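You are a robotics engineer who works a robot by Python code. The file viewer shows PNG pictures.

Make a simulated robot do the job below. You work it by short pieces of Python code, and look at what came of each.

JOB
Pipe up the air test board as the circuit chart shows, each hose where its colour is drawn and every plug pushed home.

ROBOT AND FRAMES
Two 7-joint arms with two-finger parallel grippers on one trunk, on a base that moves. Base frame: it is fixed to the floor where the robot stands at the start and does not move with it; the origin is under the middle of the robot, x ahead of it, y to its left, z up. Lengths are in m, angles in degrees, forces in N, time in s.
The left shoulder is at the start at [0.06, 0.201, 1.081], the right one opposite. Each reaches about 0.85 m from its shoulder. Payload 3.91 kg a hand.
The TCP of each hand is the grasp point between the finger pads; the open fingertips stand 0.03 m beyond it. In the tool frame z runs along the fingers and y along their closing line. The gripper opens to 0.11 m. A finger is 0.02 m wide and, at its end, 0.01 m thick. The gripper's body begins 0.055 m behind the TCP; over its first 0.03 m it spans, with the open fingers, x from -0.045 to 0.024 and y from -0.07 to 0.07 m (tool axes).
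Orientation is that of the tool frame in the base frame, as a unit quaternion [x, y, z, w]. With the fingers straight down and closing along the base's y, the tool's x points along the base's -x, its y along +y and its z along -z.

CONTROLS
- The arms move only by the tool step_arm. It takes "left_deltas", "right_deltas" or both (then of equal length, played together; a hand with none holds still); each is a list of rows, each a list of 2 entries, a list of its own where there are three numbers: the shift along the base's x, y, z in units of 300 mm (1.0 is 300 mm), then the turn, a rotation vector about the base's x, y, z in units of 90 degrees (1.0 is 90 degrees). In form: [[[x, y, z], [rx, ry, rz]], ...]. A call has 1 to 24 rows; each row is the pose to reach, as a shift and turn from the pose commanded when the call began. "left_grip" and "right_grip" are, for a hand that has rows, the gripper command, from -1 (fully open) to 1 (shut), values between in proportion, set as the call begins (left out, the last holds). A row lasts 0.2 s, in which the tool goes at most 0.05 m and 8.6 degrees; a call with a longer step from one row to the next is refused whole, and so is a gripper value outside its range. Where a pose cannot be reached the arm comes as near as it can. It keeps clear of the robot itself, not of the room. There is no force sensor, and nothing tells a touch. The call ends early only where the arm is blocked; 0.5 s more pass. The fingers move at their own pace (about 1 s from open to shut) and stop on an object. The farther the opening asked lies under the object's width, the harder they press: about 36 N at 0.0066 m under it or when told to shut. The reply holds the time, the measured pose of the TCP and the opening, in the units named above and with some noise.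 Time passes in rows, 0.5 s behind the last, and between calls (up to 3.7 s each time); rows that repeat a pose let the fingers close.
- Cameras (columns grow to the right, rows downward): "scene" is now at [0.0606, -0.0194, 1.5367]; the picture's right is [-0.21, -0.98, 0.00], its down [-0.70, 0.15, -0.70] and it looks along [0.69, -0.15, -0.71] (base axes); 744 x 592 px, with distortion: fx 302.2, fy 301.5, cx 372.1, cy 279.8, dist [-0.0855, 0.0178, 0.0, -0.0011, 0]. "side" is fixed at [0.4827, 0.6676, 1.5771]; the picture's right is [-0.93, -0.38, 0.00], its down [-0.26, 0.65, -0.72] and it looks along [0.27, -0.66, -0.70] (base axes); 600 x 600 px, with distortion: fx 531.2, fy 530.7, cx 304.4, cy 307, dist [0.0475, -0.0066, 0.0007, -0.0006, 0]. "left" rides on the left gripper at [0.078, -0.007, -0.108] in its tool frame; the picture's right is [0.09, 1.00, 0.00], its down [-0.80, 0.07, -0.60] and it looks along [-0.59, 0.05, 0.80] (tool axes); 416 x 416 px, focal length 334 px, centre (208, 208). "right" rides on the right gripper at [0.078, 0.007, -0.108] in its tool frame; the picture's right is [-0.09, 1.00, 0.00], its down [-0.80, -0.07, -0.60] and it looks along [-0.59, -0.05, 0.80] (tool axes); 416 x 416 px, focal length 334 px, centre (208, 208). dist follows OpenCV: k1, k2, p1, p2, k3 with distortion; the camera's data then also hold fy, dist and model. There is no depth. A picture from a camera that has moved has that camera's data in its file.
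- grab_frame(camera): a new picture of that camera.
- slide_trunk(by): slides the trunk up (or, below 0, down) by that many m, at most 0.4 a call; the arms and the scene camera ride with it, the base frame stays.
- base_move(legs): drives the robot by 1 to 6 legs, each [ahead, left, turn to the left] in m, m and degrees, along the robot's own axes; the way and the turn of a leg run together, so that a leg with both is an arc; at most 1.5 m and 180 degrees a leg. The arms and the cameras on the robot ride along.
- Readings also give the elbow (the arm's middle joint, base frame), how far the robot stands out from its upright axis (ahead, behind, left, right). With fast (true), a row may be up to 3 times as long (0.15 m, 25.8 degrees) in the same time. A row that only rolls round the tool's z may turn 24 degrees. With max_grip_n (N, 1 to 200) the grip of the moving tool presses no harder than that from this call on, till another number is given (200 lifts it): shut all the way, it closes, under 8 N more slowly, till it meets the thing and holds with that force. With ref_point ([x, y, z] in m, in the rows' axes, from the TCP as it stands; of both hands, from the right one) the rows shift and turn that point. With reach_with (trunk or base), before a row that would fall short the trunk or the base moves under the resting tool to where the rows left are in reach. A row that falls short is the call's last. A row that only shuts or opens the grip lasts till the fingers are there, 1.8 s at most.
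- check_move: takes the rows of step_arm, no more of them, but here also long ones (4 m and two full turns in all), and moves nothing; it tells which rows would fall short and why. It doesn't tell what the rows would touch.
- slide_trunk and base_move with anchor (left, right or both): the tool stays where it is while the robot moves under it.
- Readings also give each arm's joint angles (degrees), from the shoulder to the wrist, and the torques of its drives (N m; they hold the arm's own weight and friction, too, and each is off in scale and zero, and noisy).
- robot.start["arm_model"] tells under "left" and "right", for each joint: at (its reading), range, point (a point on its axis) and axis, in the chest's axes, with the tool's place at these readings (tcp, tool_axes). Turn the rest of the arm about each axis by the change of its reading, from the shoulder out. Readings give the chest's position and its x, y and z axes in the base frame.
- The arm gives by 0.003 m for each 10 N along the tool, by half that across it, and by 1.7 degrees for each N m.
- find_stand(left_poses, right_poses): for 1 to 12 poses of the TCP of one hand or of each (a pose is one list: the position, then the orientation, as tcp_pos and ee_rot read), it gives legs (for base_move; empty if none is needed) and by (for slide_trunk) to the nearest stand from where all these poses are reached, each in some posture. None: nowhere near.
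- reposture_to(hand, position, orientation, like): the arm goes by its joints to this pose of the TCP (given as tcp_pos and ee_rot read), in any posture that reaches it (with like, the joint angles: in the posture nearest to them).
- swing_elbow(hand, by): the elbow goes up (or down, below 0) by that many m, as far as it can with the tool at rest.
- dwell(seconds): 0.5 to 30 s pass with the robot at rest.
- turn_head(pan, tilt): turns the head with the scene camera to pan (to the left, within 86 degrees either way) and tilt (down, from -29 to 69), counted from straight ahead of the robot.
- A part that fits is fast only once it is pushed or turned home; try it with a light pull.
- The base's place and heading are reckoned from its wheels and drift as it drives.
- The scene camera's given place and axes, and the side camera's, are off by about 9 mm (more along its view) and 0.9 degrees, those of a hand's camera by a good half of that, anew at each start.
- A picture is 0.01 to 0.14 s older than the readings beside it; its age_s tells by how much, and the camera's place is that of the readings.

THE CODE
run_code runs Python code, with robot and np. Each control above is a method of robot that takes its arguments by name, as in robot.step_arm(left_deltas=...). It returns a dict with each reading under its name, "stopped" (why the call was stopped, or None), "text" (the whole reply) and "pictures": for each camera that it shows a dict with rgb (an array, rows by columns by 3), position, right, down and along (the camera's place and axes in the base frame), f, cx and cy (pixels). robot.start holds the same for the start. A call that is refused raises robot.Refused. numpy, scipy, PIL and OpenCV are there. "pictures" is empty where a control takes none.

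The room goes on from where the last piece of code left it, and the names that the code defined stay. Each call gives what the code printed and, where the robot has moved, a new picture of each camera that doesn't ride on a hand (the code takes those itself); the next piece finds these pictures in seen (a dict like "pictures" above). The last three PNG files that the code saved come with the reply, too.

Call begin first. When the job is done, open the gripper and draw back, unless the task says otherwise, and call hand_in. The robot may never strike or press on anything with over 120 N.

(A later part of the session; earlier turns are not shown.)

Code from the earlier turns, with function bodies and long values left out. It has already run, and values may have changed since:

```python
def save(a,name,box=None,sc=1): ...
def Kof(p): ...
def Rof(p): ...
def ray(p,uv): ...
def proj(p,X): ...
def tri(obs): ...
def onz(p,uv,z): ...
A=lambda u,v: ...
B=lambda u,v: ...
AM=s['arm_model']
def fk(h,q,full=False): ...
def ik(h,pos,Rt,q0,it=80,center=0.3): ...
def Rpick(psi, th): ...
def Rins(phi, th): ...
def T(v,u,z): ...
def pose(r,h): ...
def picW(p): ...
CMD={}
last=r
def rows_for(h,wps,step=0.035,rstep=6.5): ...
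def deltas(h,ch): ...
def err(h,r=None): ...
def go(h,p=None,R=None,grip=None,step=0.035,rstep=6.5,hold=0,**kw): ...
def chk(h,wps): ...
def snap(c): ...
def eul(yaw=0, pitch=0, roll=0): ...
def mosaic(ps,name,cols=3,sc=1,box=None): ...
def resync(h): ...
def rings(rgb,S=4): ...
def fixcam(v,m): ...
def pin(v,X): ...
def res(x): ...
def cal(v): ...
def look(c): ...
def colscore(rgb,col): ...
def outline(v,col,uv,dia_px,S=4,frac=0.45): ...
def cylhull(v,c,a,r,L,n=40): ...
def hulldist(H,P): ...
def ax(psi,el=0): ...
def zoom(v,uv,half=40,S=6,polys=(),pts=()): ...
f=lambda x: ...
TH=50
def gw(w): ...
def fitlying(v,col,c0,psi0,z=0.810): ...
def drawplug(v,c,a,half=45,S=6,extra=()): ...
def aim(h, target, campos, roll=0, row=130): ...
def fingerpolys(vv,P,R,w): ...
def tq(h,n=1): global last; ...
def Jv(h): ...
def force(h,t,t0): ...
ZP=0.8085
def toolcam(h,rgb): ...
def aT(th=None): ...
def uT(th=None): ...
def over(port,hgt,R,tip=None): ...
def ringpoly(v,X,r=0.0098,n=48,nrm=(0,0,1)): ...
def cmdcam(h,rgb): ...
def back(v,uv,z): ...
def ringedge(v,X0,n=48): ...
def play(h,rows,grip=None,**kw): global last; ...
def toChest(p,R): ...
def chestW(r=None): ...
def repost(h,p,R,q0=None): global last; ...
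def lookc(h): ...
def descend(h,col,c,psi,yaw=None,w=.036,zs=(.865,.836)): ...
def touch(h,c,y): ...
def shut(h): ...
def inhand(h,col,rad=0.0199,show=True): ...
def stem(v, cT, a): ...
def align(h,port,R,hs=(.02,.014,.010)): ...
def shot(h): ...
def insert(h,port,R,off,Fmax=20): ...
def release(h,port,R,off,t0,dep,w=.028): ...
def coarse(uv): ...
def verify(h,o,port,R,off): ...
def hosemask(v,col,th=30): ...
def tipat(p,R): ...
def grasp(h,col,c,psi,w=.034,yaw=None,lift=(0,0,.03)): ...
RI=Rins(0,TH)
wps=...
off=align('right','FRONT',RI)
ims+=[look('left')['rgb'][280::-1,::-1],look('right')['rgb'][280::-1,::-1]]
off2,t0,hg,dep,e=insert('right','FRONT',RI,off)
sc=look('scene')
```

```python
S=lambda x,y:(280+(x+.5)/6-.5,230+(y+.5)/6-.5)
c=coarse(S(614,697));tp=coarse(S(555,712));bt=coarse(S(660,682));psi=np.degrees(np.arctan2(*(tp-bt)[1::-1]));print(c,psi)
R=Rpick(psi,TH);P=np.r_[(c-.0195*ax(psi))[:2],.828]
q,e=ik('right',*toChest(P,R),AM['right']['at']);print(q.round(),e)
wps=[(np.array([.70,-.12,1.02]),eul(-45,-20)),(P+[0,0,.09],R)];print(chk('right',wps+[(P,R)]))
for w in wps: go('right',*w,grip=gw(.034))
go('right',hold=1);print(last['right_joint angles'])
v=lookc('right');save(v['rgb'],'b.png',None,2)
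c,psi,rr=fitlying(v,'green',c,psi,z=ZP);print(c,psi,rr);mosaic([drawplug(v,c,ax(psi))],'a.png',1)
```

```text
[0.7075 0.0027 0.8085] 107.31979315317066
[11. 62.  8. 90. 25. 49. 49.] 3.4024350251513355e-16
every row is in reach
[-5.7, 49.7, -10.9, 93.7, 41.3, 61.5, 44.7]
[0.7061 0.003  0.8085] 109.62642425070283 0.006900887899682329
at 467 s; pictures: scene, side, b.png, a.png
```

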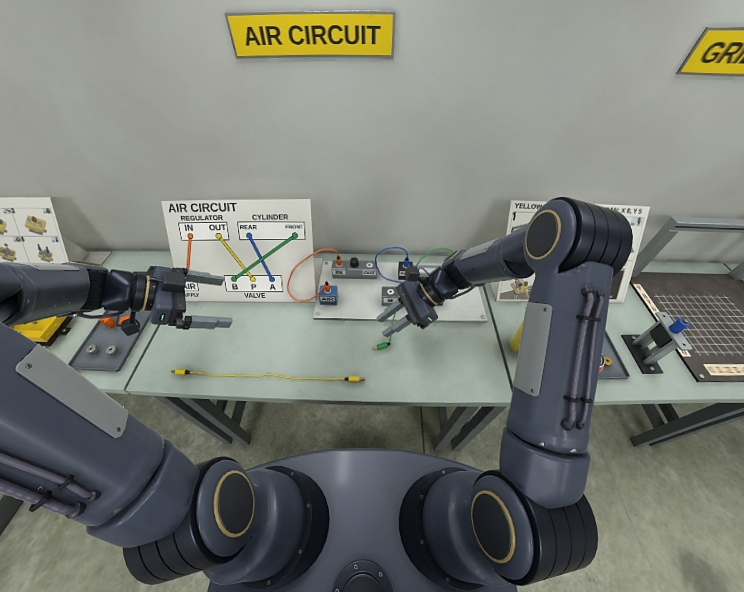

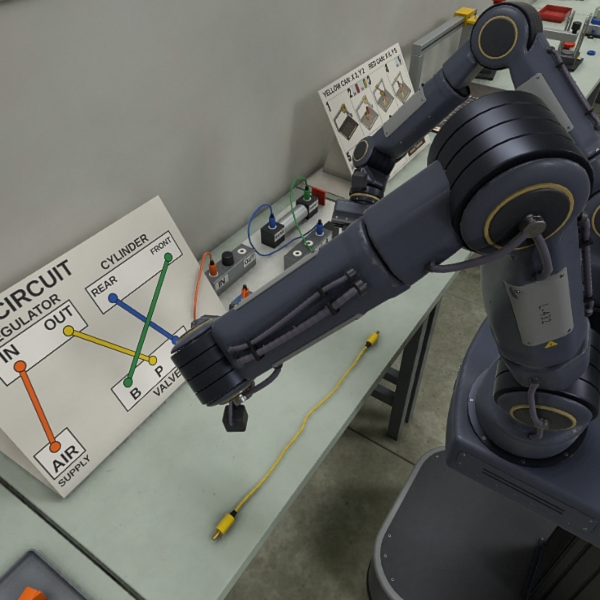

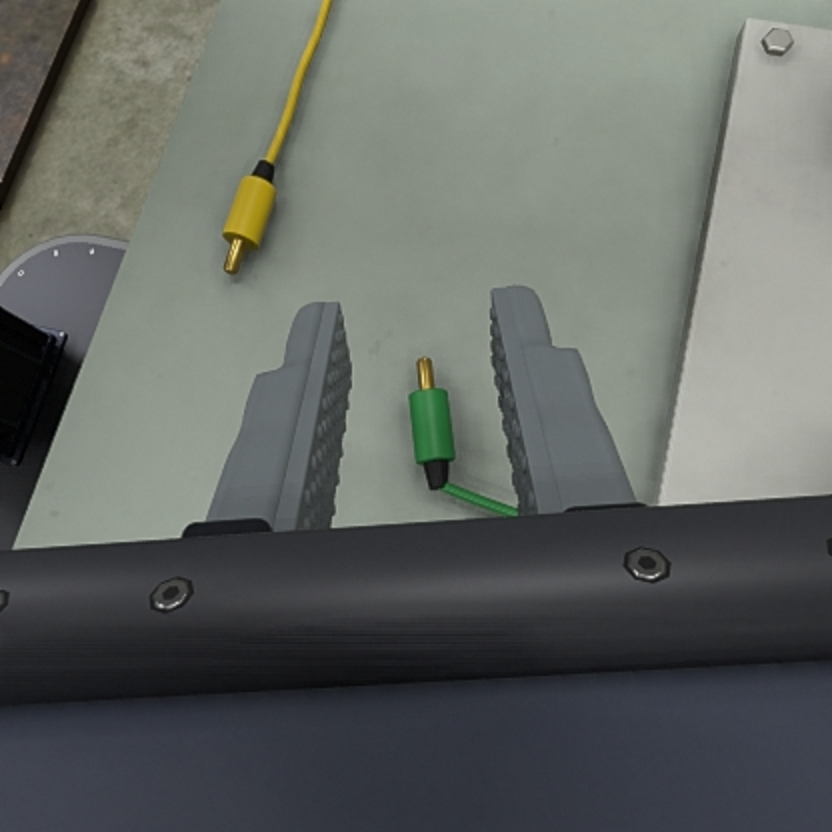

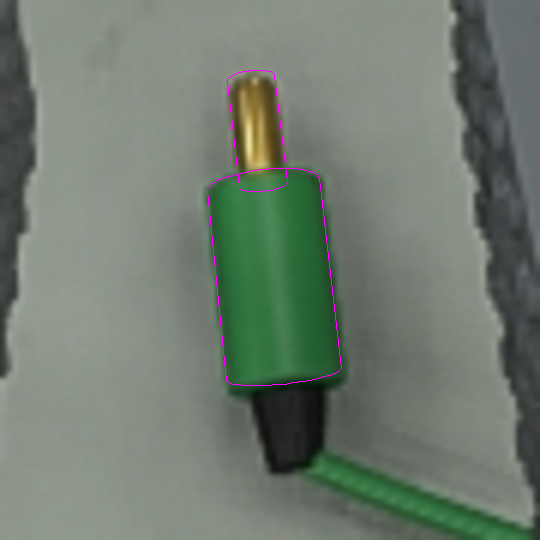

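```python
cT,sy=grasp('right','green',c,psi,w=.03,lift=(.005,0,.025))
```

```text
0.865 [0.7057 0.0015 0.8085] 109.8 0.007 [ 0.      0.0014 -0.0002]
0.845 [0.7065 0.0021 0.8085] 110.0 0.007 [-0.0008 -0.0012  0.0005]
0.834 [0.7062 0.0019 0.8085] 110.1 0.007 [0.0001 0.0001 0.0002]
0.831 [0.0499 0.0032 0.2102]
0.83 [-0.0909  0.0052 -0.0119]
0.829 [-0.1324  0.0645 -0.086 ]
0.828 [ 0.0289 -0.0727 -0.1456]
0.827 [-0.2621 -0.3974  0.0768]
0.826 [0.0453 0.923  1.4321]
0.825 [0.1009 1.3704 4.8939]
contact 0.8265293371439953
[-0.0002  0.0003  0.    ] 0.20259557904141445
width 0.0133
in hand shift mm [-0.1346 -0.0477]
stem [0.1 0.2 0.1 0.1]
at 483 s; pictures: scene, side, a.png
```

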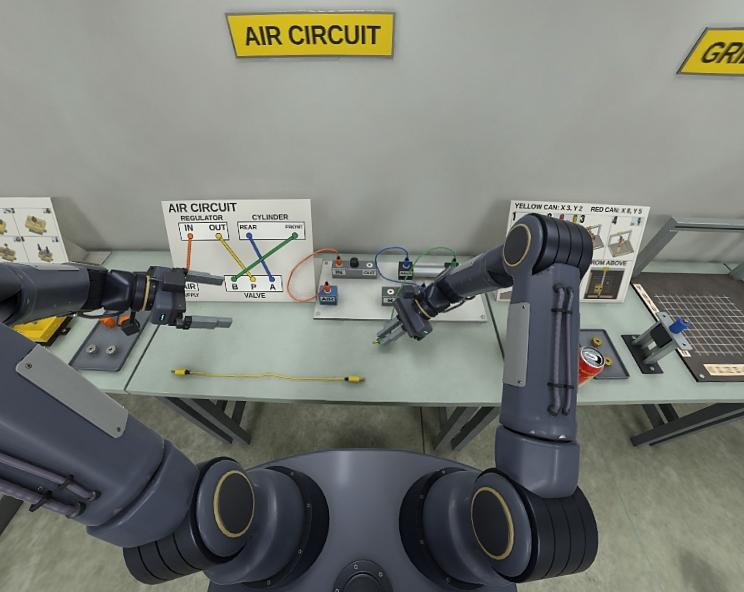

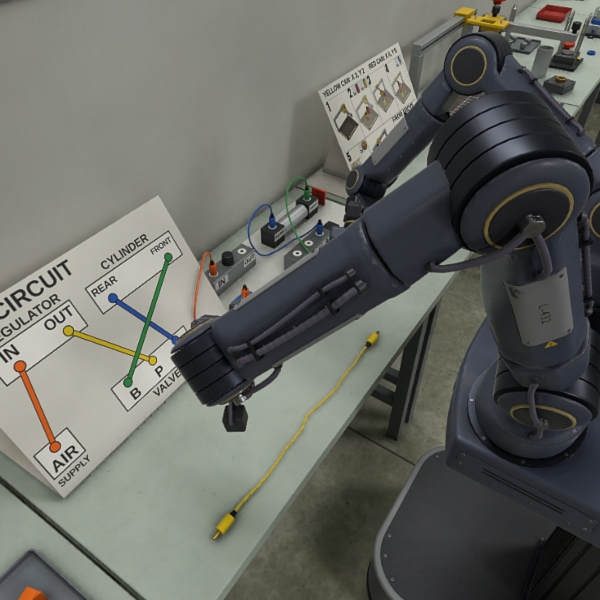

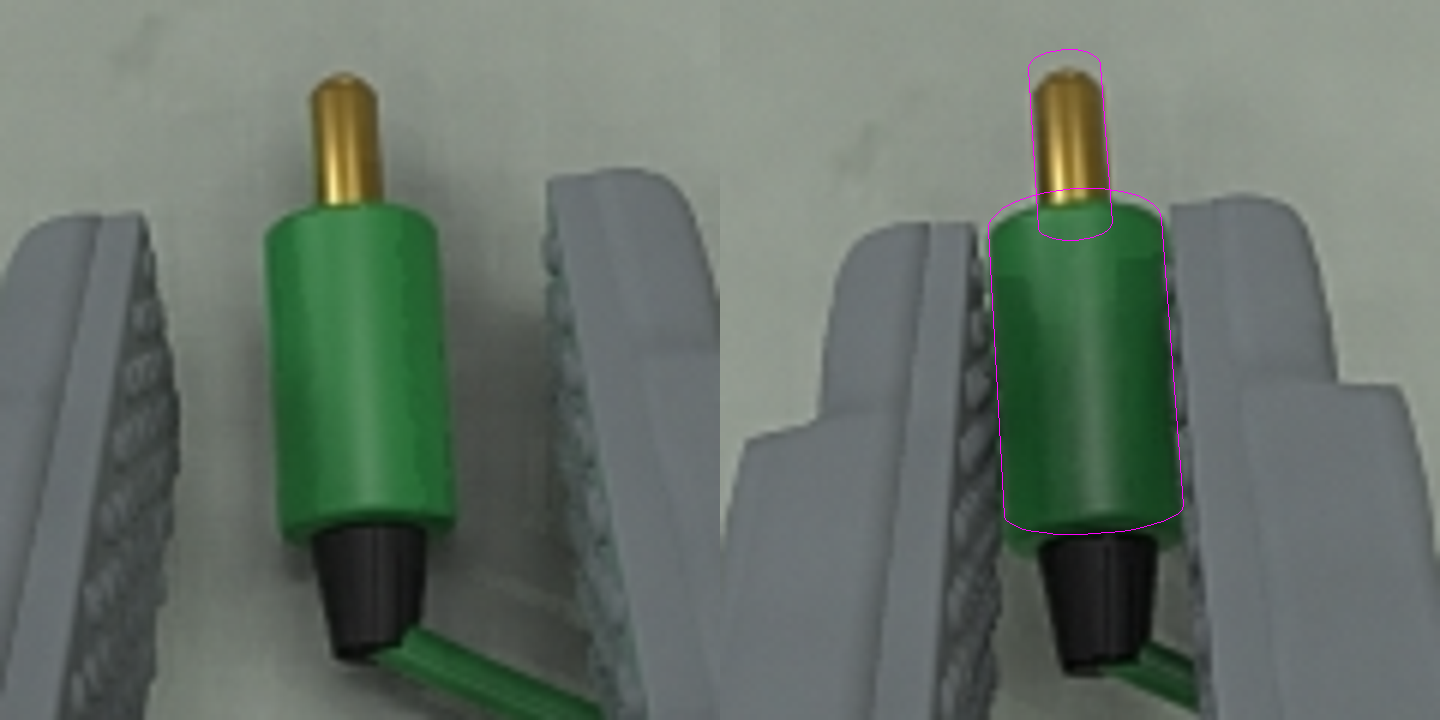

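```python
cT=(0.0195-.0014)*aT()-.0199*uT();tipT=cT+aT()*.026
RI=Rins(0,TH);R0=CMD['right'][1]
wps=[(np.array([.73,-.01,.93]),R0),(np.array([.77,-.0,.97]),RI),(over('B',.05,RI),RI),(over('B',-.025,RI),RI)]
print(chk('right',wps))
go('right',*wps[0],step=.02);go('right',*wps[1],step=.015,rstep=5,hold=1);print(last['right_joint angles'])
go('left',*aim('left',[.88,-.06,.88],np.array([.68,.36,1.04]),row=110),hold=1)
ims=[look('left')['rgb'][280::-1,::-1],look('right')['rgb'][280::-1,::-1]]
go('right',*wps[2],step=.012,hold=1);print(last['right_joint angles']);ims+=[look('left')['rgb'][280::-1,::-1],look('right')['rgb'][280::-1,::-1]]
mosaic(ims,'b.png',2,2)
```

```text
every row is in reach
[-64.3, 51.6, -49.0, 112.2, -14.0, 2.4, 44.0]
[-49.7, 53.9, -42.2, 101.8, -16.5, 2.9, 39.6]
at 494 s; pictures: scene, side, b.png
```

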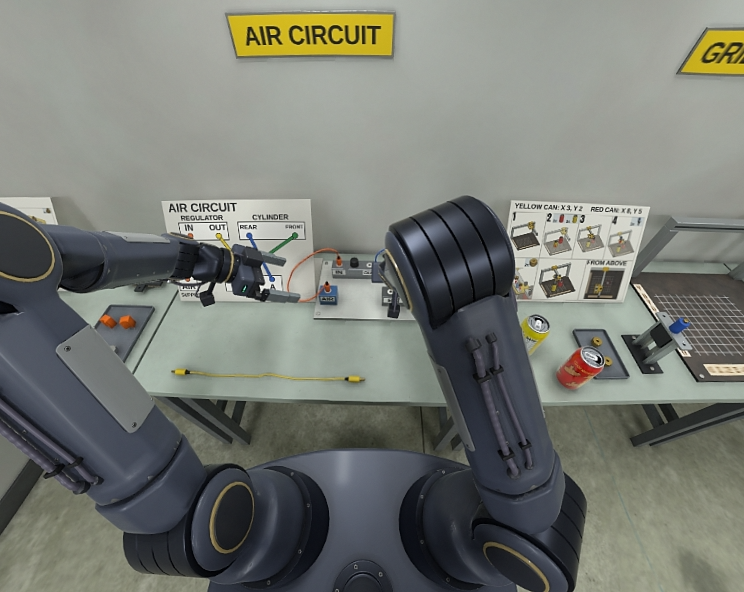

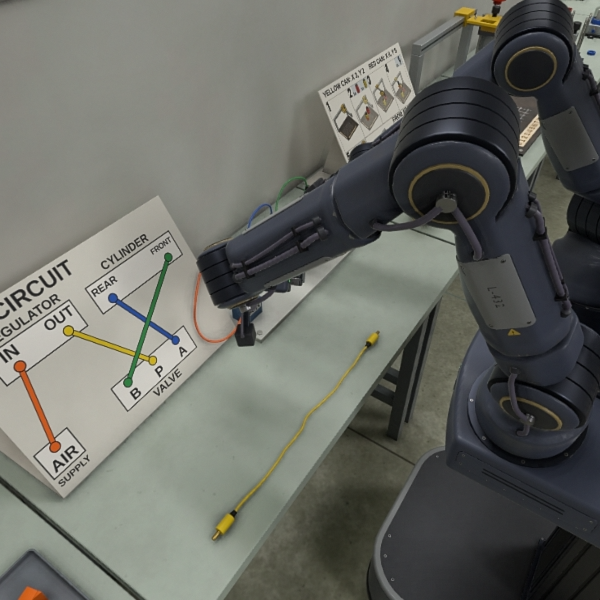

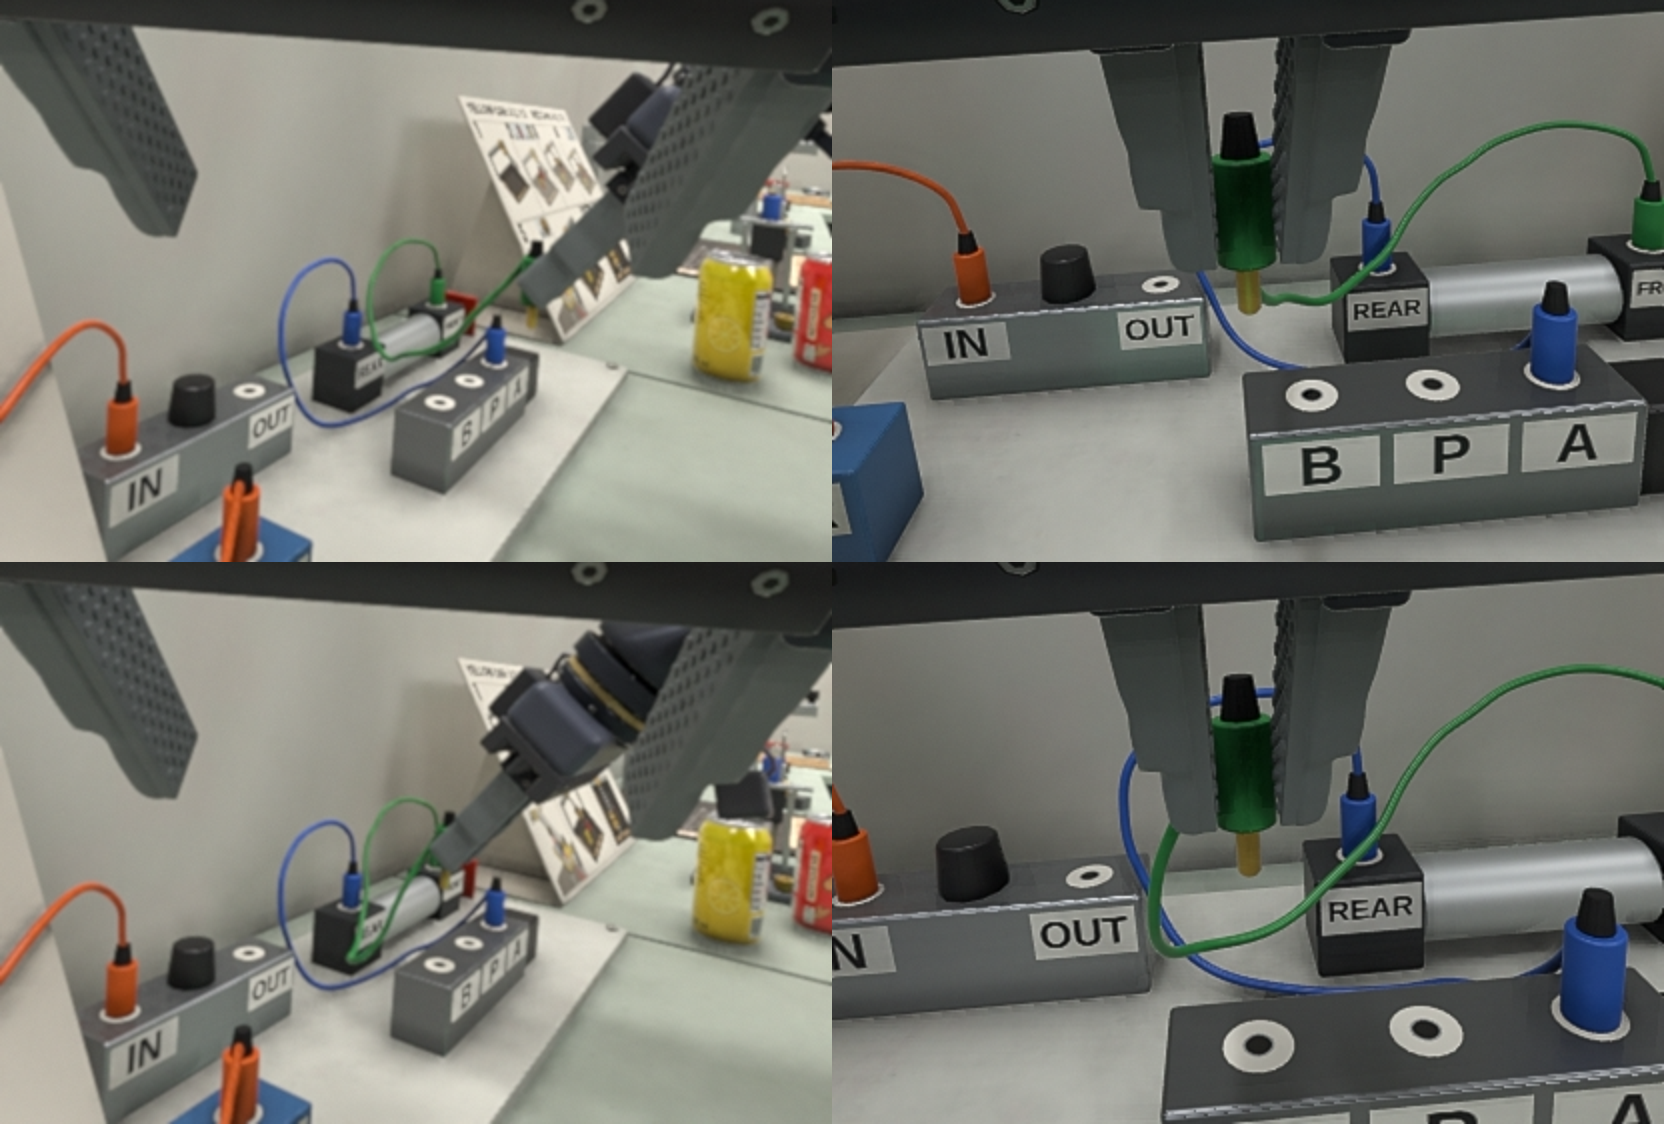

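```python
off=align('right','B',RI)
verify('right','left','B',RI,off)
```

```text
0.02 plane [-0.3111  0.6183  0.    ] size [ 0.1414  0.602  -0.2954] 48 err [-0.0792 -0.8504 -1.3448]
0.014 plane [0.6066 1.1571 0.    ] size [0.5532 1.1589 0.0325] 48 err [ 1.1969 -0.6024 -0.7448]
0.01 plane [0.3348 0.4986 0.    ] size [ 0.7731  0.4826 -0.2559] 48 err [-0.51   -0.7304 -0.0448]
off [0.444  0.6102 0.    ]
at 497 s; pictures: scene, side, a.png, b.png
```

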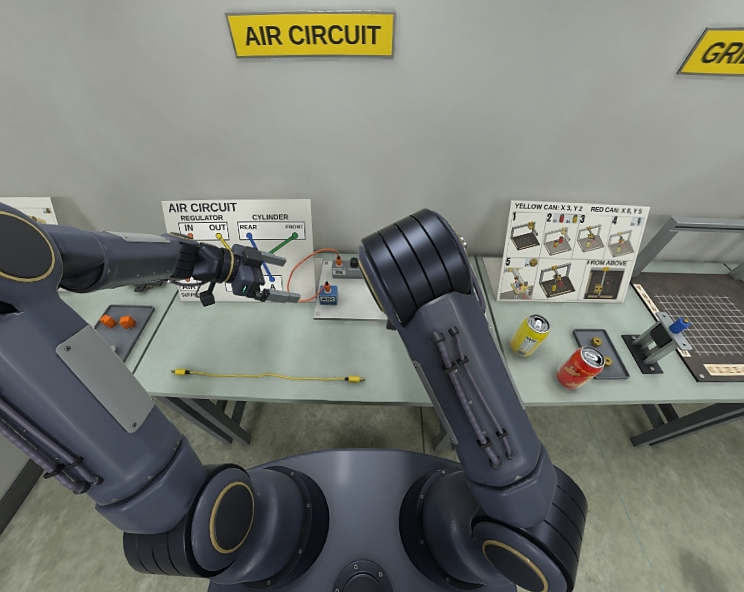

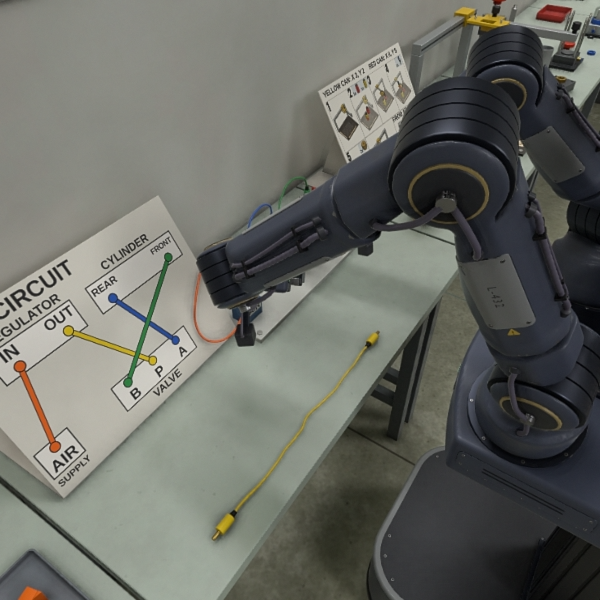

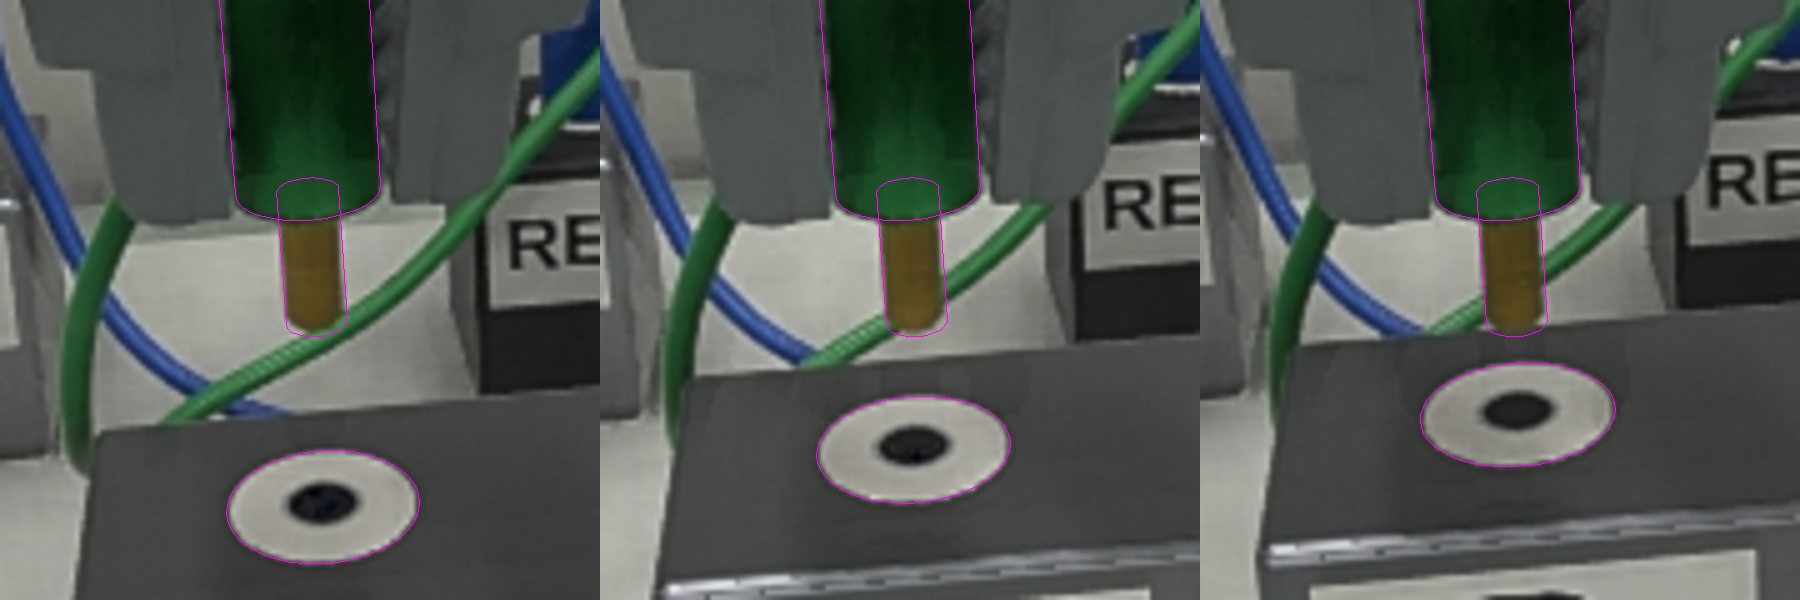

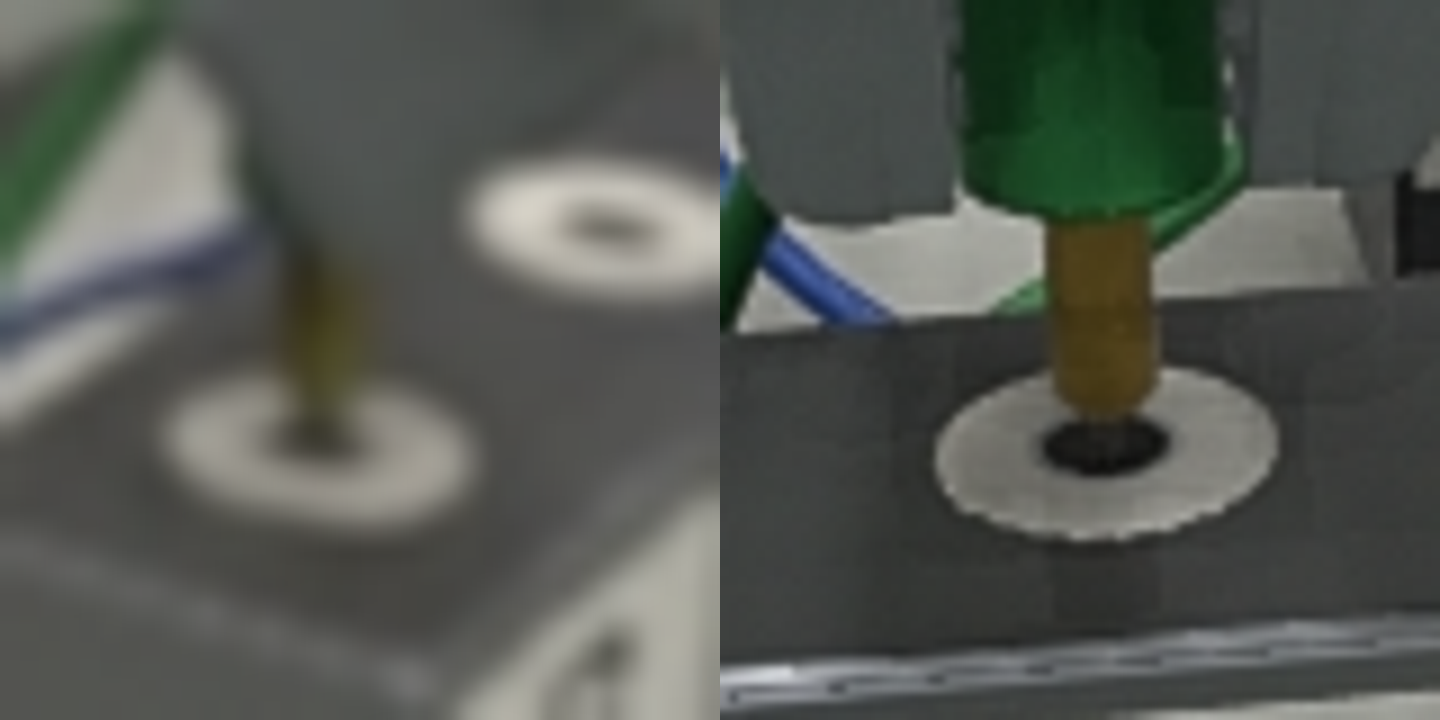

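```python
off2,t0,hg,dep,e=insert('right','B',RI,off,Fmax=14.5)
```

```text
0.0 off [0.4 0.6] depth -0.1 F [-0.9 -0.4  1.6]
-2.0 off [0.3 0.6] depth 2.5 F [-0.5  0.3  2.5]
-4.0 off [0.3 0.6] depth 4.4 F [-1.   0.5  1.5]
-6.0 off [0.1 0.6] depth 4.8 F [-2.9  0.3  4.1]
-8.0 off [-0.3  0.7] depth 7.9 F [-0.3  0.5  3.1]
-10.0 off [-0.3  0.7] depth 8.4 F [-0.8  0.4  4.9]
-12.0 off [-0.4  0.8] depth 8.0 F [-1.2  0.2  7.8]
-14.0 off [-0.6  0.8] depth 9.1 F [ 0.5  0.3 10.4]
-16.0 off [-0.6  0.8] depth 9.5 F [-1.7 -0.  13. ]
-18.0 off [-0.9  0.8] depth 13.4 F [-1.6  0.2  9.9]
-20.0 off [-1.2  0.8] depth 13.5 F [ 0.7  0.  11.5]
-22.0 off [-1.2  0.8] depth 13.6 F [ 0.2 -0.6 16. ]
at 511 s; pictures: scene, side, a.png
```

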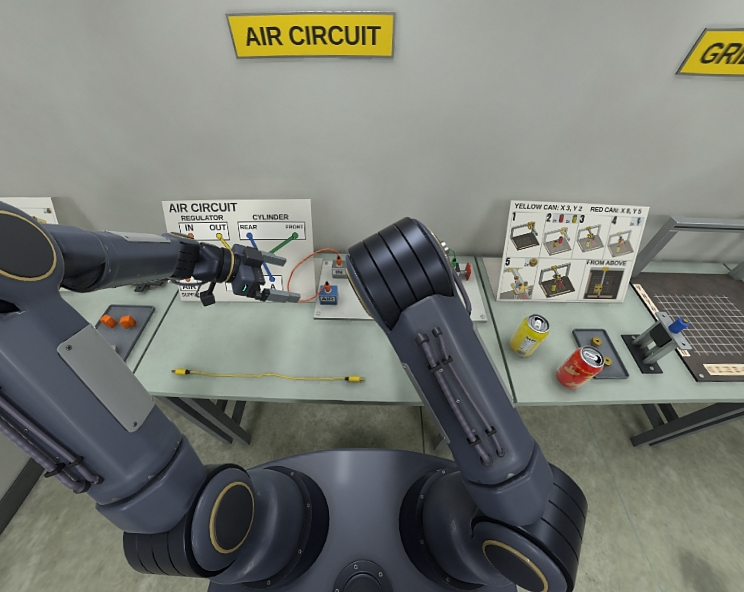

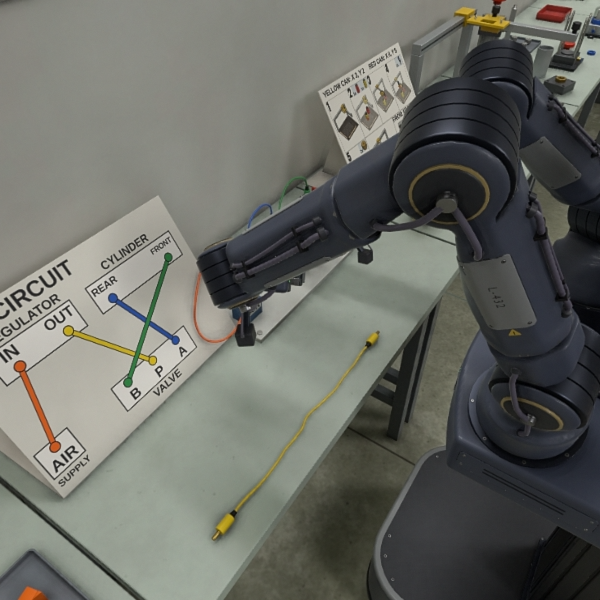

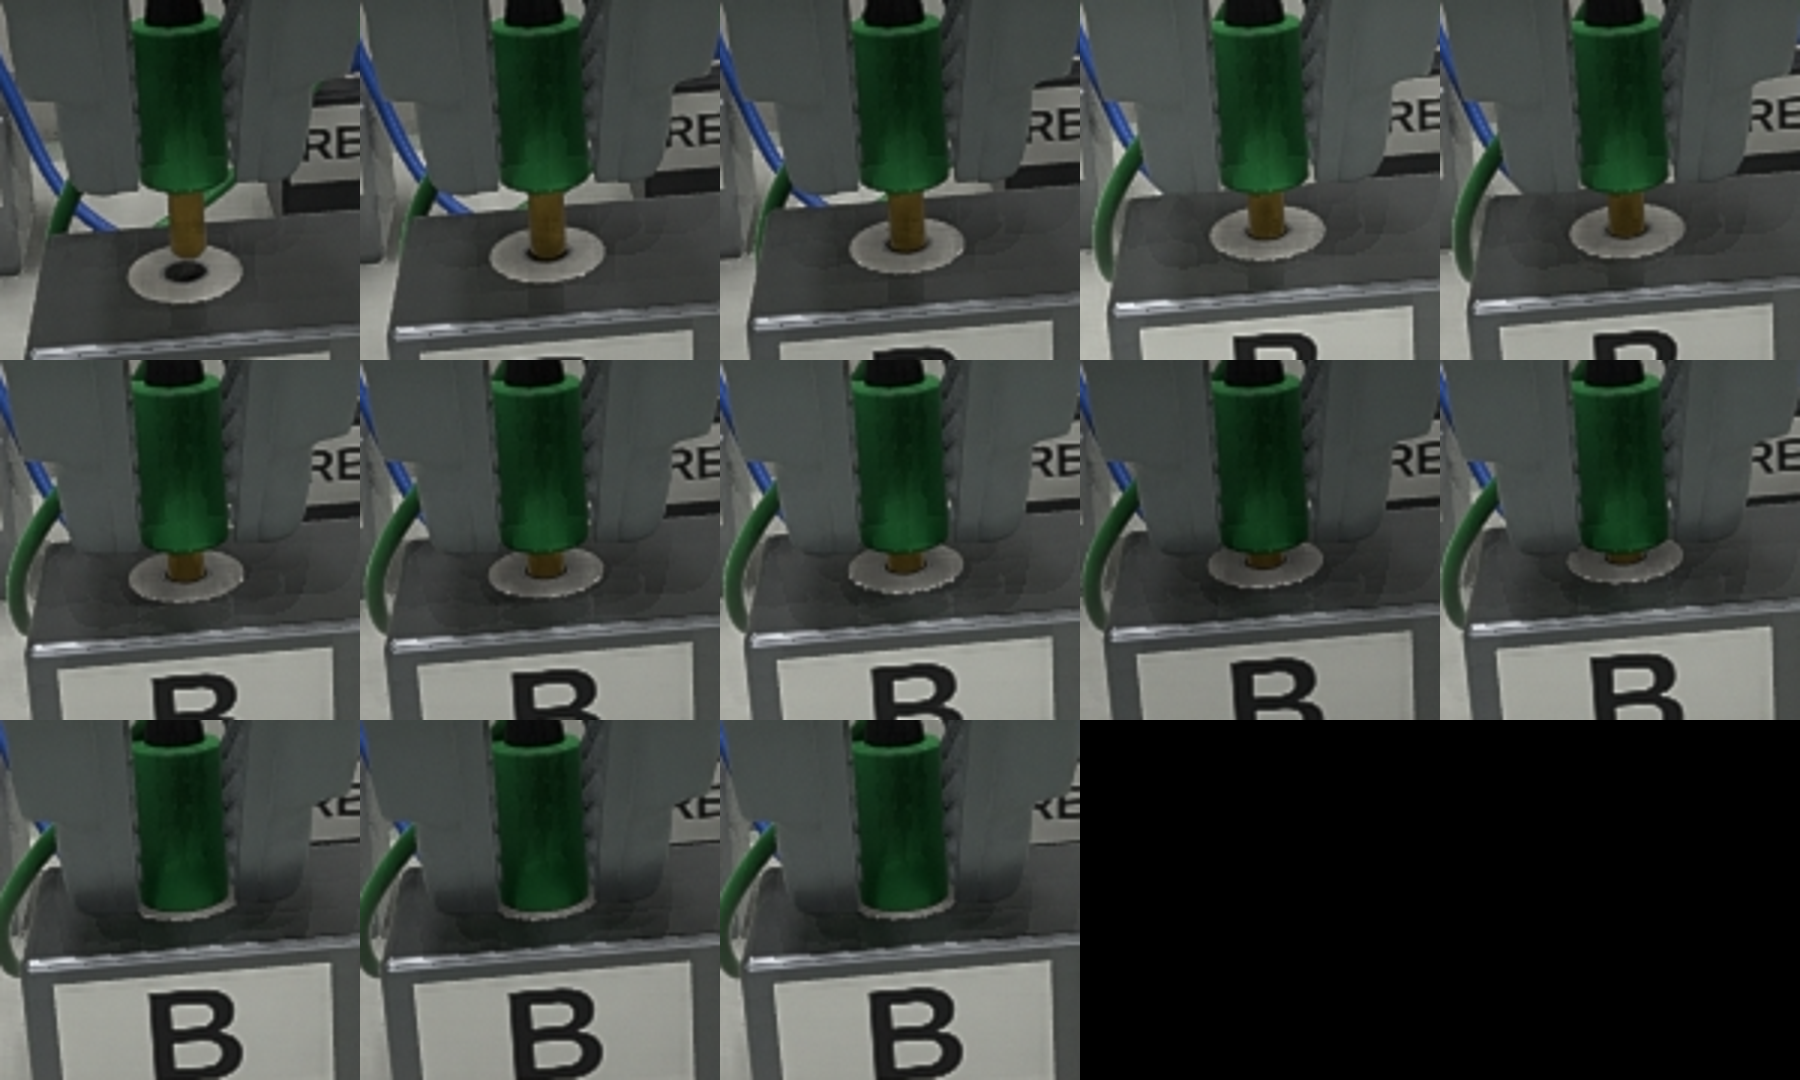

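```python
o=np.array([-.0002,.0007,0]);ims=[]
go('right',over('B',dep,RI)+o,RI,hold=1);go('right',grip=gw(.024),hold=4);ims.append(shot('right'))
go('right',over('B',dep+.003,RI)+o+[.0015,0,0],RI,hold=1);t0=tq('right',2);ims.append(shot('right'));shut('right')
tipT=tipT+aT()*.003-uT()*(-.0015)
print('check',CMD['right'][0]-(over('B',dep,RI)+o))
for hg in np.arange(dep,dep-.0141,-.002):
    go('right',over('B',hg,RI)+o+[(hg-dep)*.1,0,0],RI,hold=1);F=force('right',tq('right',2),t0);e=err('right')[0];print(round(hg*1000,1),'depth',round(-(hg+e[2])*1000,1),F.round(1));ims.append(shot('right'))
    if F[2]>19: break
dep=hg+e[2];mosaic(ims,'c.png',5)
release('right','B',RI,o,t0,dep,w=.026)
go('right',[.70,-.22,1.08],eul(0,10));print(last['right_joint angles'])
```

```text
width 0.0133
check [-0.  0.  0.]
-13.6 depth 14.5 [-0.  -0.   0.5]
-15.6 depth 14.5 [-0.1  0.1  3.6]
-17.6 depth 14.6 [-0.1 -0.3  7.4]
-19.6 depth 14.8 [-1.6 -1.9 13.2]
-21.6 depth 14.9 [-2.5 -1.  17.4]
-23.6 depth 15.6 [-3.  -1.6 22. ]
pull -18.6 depth 15.5 [-3.9 -0.6 13.5]
pull -14.6 depth 15.3 [-0.6  0.2  3.8]
pull -13.1 depth 14.1 [ 0.5 -2.1 -3.8]
0.0262 [ 0.4 -0.2 -0.2]
[-36.2, 12.8, -39.7, 102.6, -13.3, 57.1, 2.3]
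at 535 s; pictures: scene, side, c.png, a.png, b.png
```

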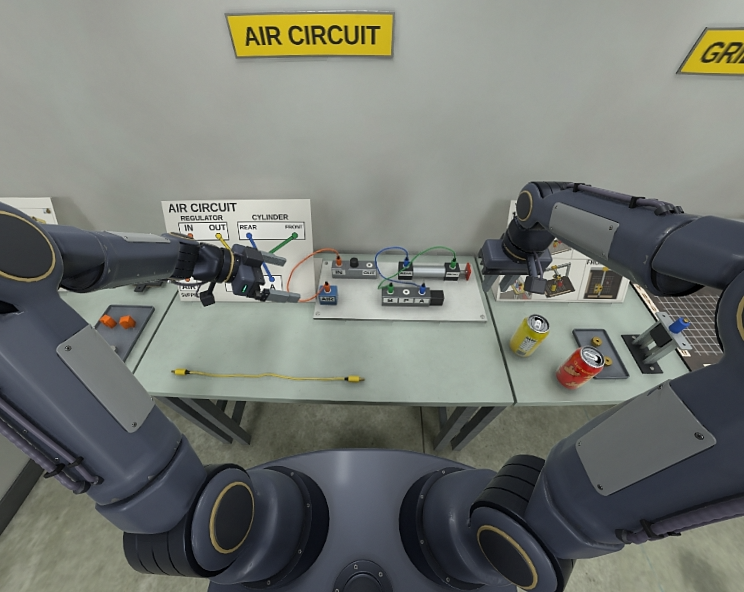

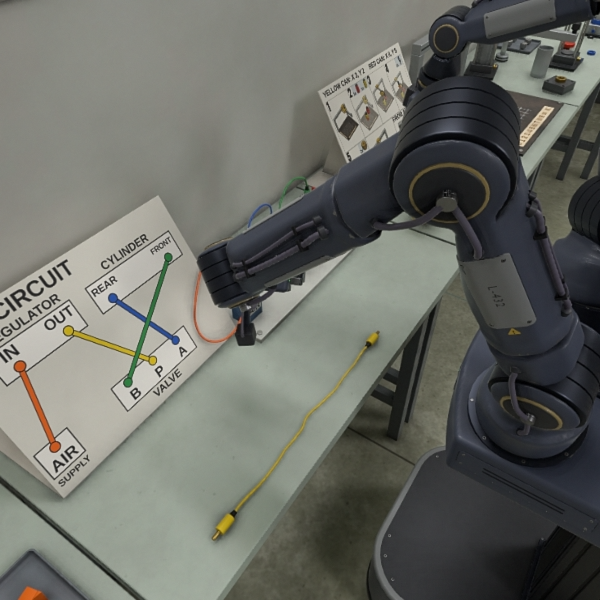

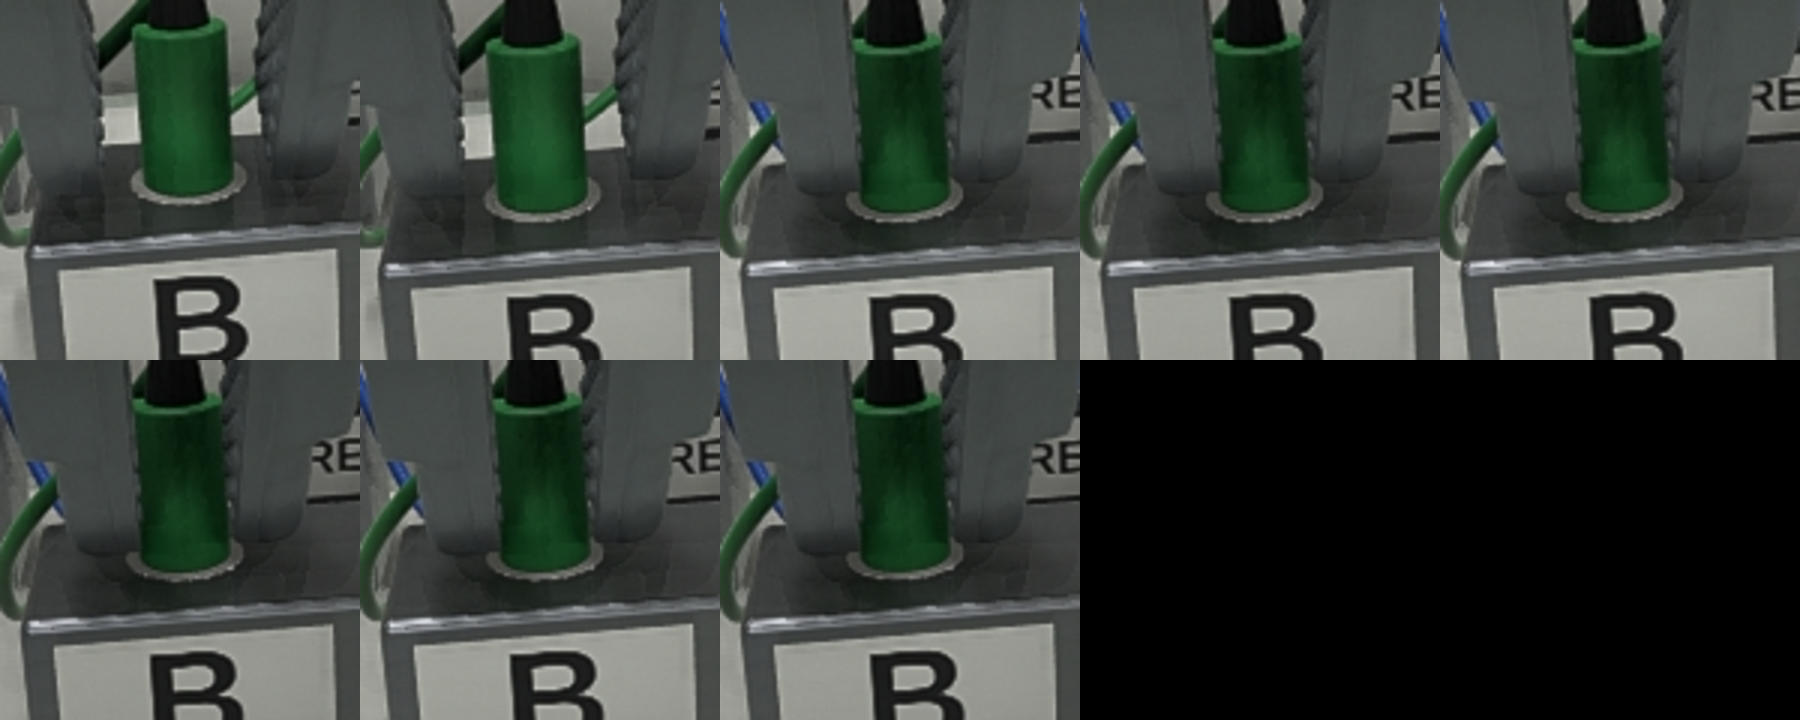

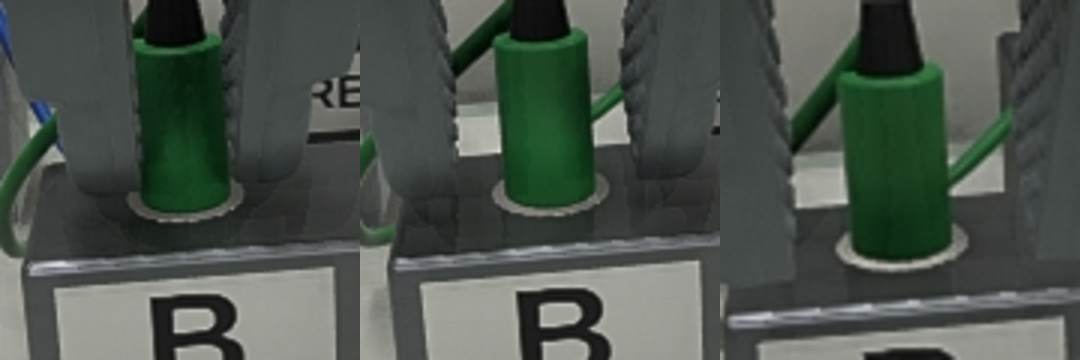

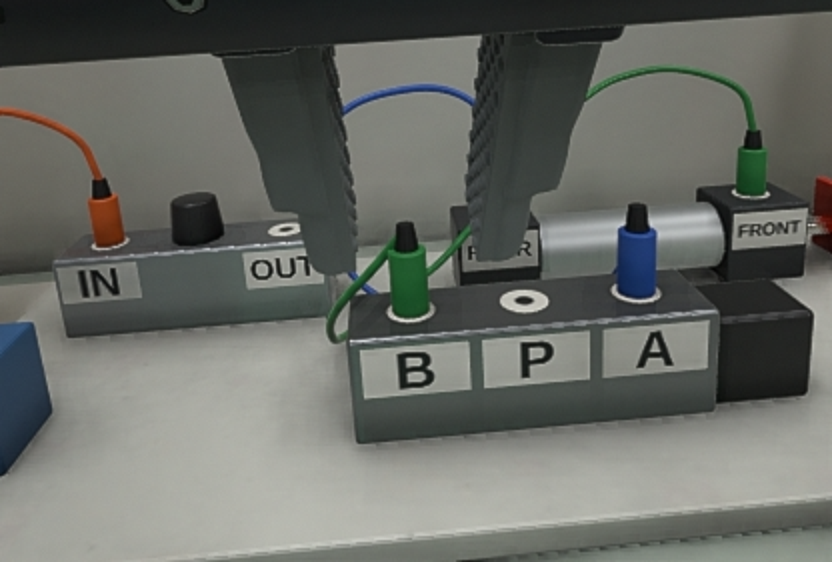

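```python
repost('right',[.62,-.34,1.14],eul(0,0))
c=coarse((353.6,378.4));print(c)
R=Rpick(-90,TH);P=np.r_[(c-.0195*ax(-90))[:2],.828]
q,e=ik('left',*toChest(P,R),AM['left']['at']);print(q.round(),e)
go('left',[.68,.22,1.08],eul(0,0),grip=gw(.034));print(last['left_joint angles'])
repost('left',[.66,.16,1.04],eul(45,-15))
wps=[(P+[0,0,.09],R)];print(chk('left',wps+[(P,R)]))
go('left',*wps[0],hold=1);print(last['left_joint angles'])
v=lookc('left');save(v['rgb'],'b.png',None,2)
c,psi,rr=fitlying(v,'yellow',c,-90,z=ZP);print(c,psi,rr);mosaic([drawplug(v,c,ax(psi))],'a.png',1)
```

```text
right like [  7.   1.  -7.  95. -20.  80. -12.] 0.0 got [-11.3, 0.5, -25.6, 95.0, -19.4, 79.9, -11.6] None (array([-0.0004, -0.0006, -0.0011]), array([ 0.1251, -0.1031, -0.2501]))
[0.617  0.0756 0.8085]
[ 27.  56.  19. 120.  44.  18.  32.] 1.8972869685624938e-16
[-52.5, 22.6, -49.9, 100.3, -3.1, 66.3, 6.1]
left like [-25.  25. -15. 101.  -1.  68.  58.] 0.0 got [-26.4, 24.3, -16.3, 101.0, -0.2, 67.8, 57.7] None (array([ 0.0006,  0.0001, -0.001 ]), array([-0.0589,  0.1223, -0.098 ]))
every row is in reach
[5.5, 36.6, 1.5, 124.7, 56.9, 35.1, 34.0]
[0.6131 0.0707 0.8085] -91.40889253125947 0.006880791346518585
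at 545 s; pictures: scene, side, b.png, a.png
```

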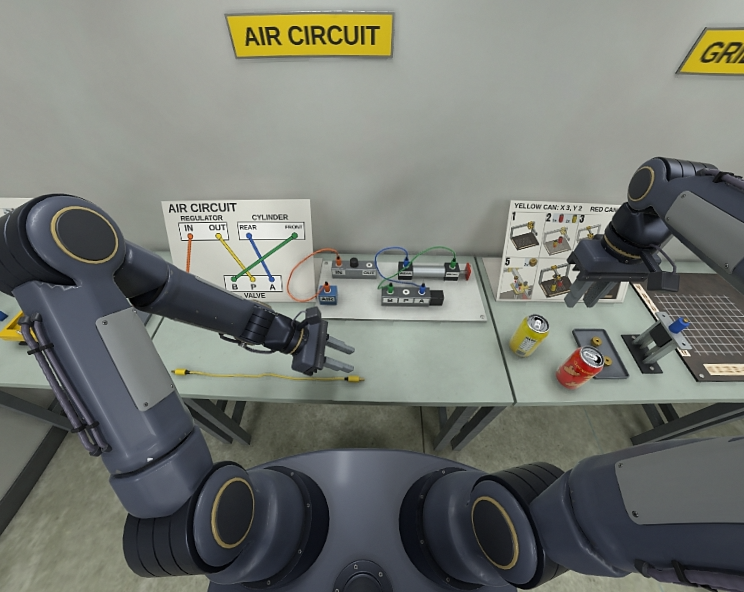

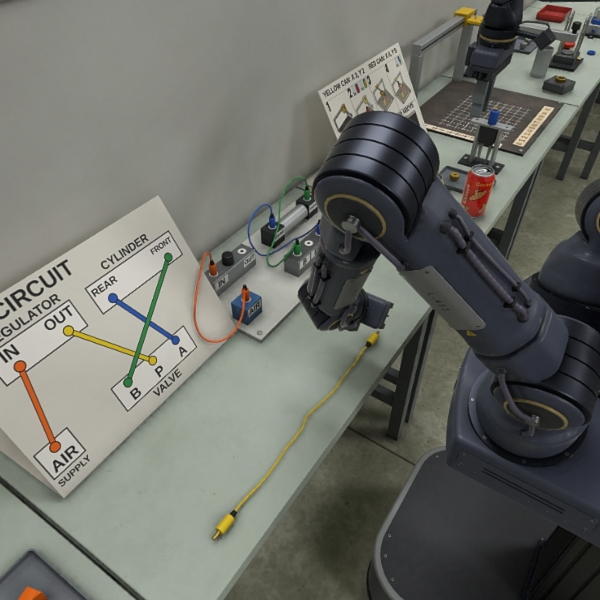

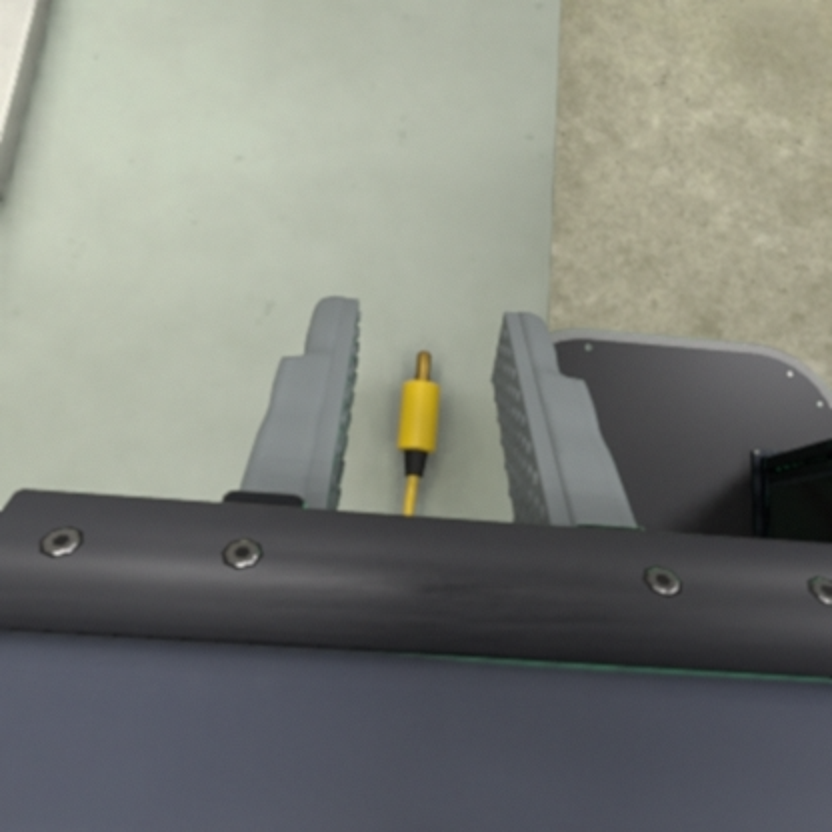

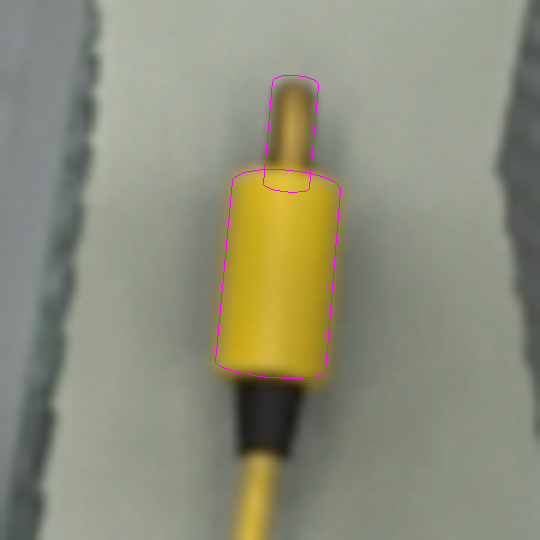

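```python
def grasp(h,col,c,psi,w=.034,yaw=None,lift=(0,0,.03)):
    c,psi,v=descend(h,col,c,psi,yaw,w=w,zs=(.865,.845,.834));y=psi if yaw is None else yaw
    ims=[zoom(v,(210,175),60,6)]
    zc,t0=touch(h,c-.001*ax(y),y)
    v=lookc(h);c2,psi2,rr=fitlying(v,col,c,psi,z=ZP);print(c2-c,psi2-psi)
    mosaic(ims,'a.png',1)
    assert np.linalg.norm(c2-c)<.003 and .825<zc<.829
    shut(h)
    go(h,CMD[h][0]+lift,step=.01,hold=1)
    cT,im=inhand(h,col);mosaic(ims+[im],'a.png',2)
    sy=stem(toolcam(h,look(h)['rgb']),cT,aT());print('stem',sy*1000)
    return cT,sy
cT,sy=grasp('left','yellow',c,psi)
```

```text
0.865 [0.614  0.0717 0.8085] -91.4 0.007 [-0.0013 -0.0001 -0.0011]
0.845 [0.6136 0.0725 0.8085] -91.1 0.007 [-0.0008 -0.0016  0.0002]
0.834 [0.6131 0.0713 0.8085] -91.5 0.007 [ 0.0004 -0.0007 -0.0001]
0.831 [-0.092   0.2601  0.074 ]
0.83 [0.1377 0.2706 0.085 ]
0.829 [-0.0327 -0.2279 -0.2285]
0.828 [ 0.1622 -0.1221 -0.2139]
0.827 [ 0.0983 -0.0364 -0.2521]
0.826 [ 0.8049 -1.6381  1.9539]
0.825 [ 0.6346 -0.273   5.3149]
contact 0.8266609178989749
[-0.0001 -0.0012  0.    ] -0.02613652520649623
width 0.0135
in hand shift mm [2.8133 0.1849]
stem [-0.4 -0.4 -0.4 -0.3]
at 562 s; pictures: scene, side, a.png
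```

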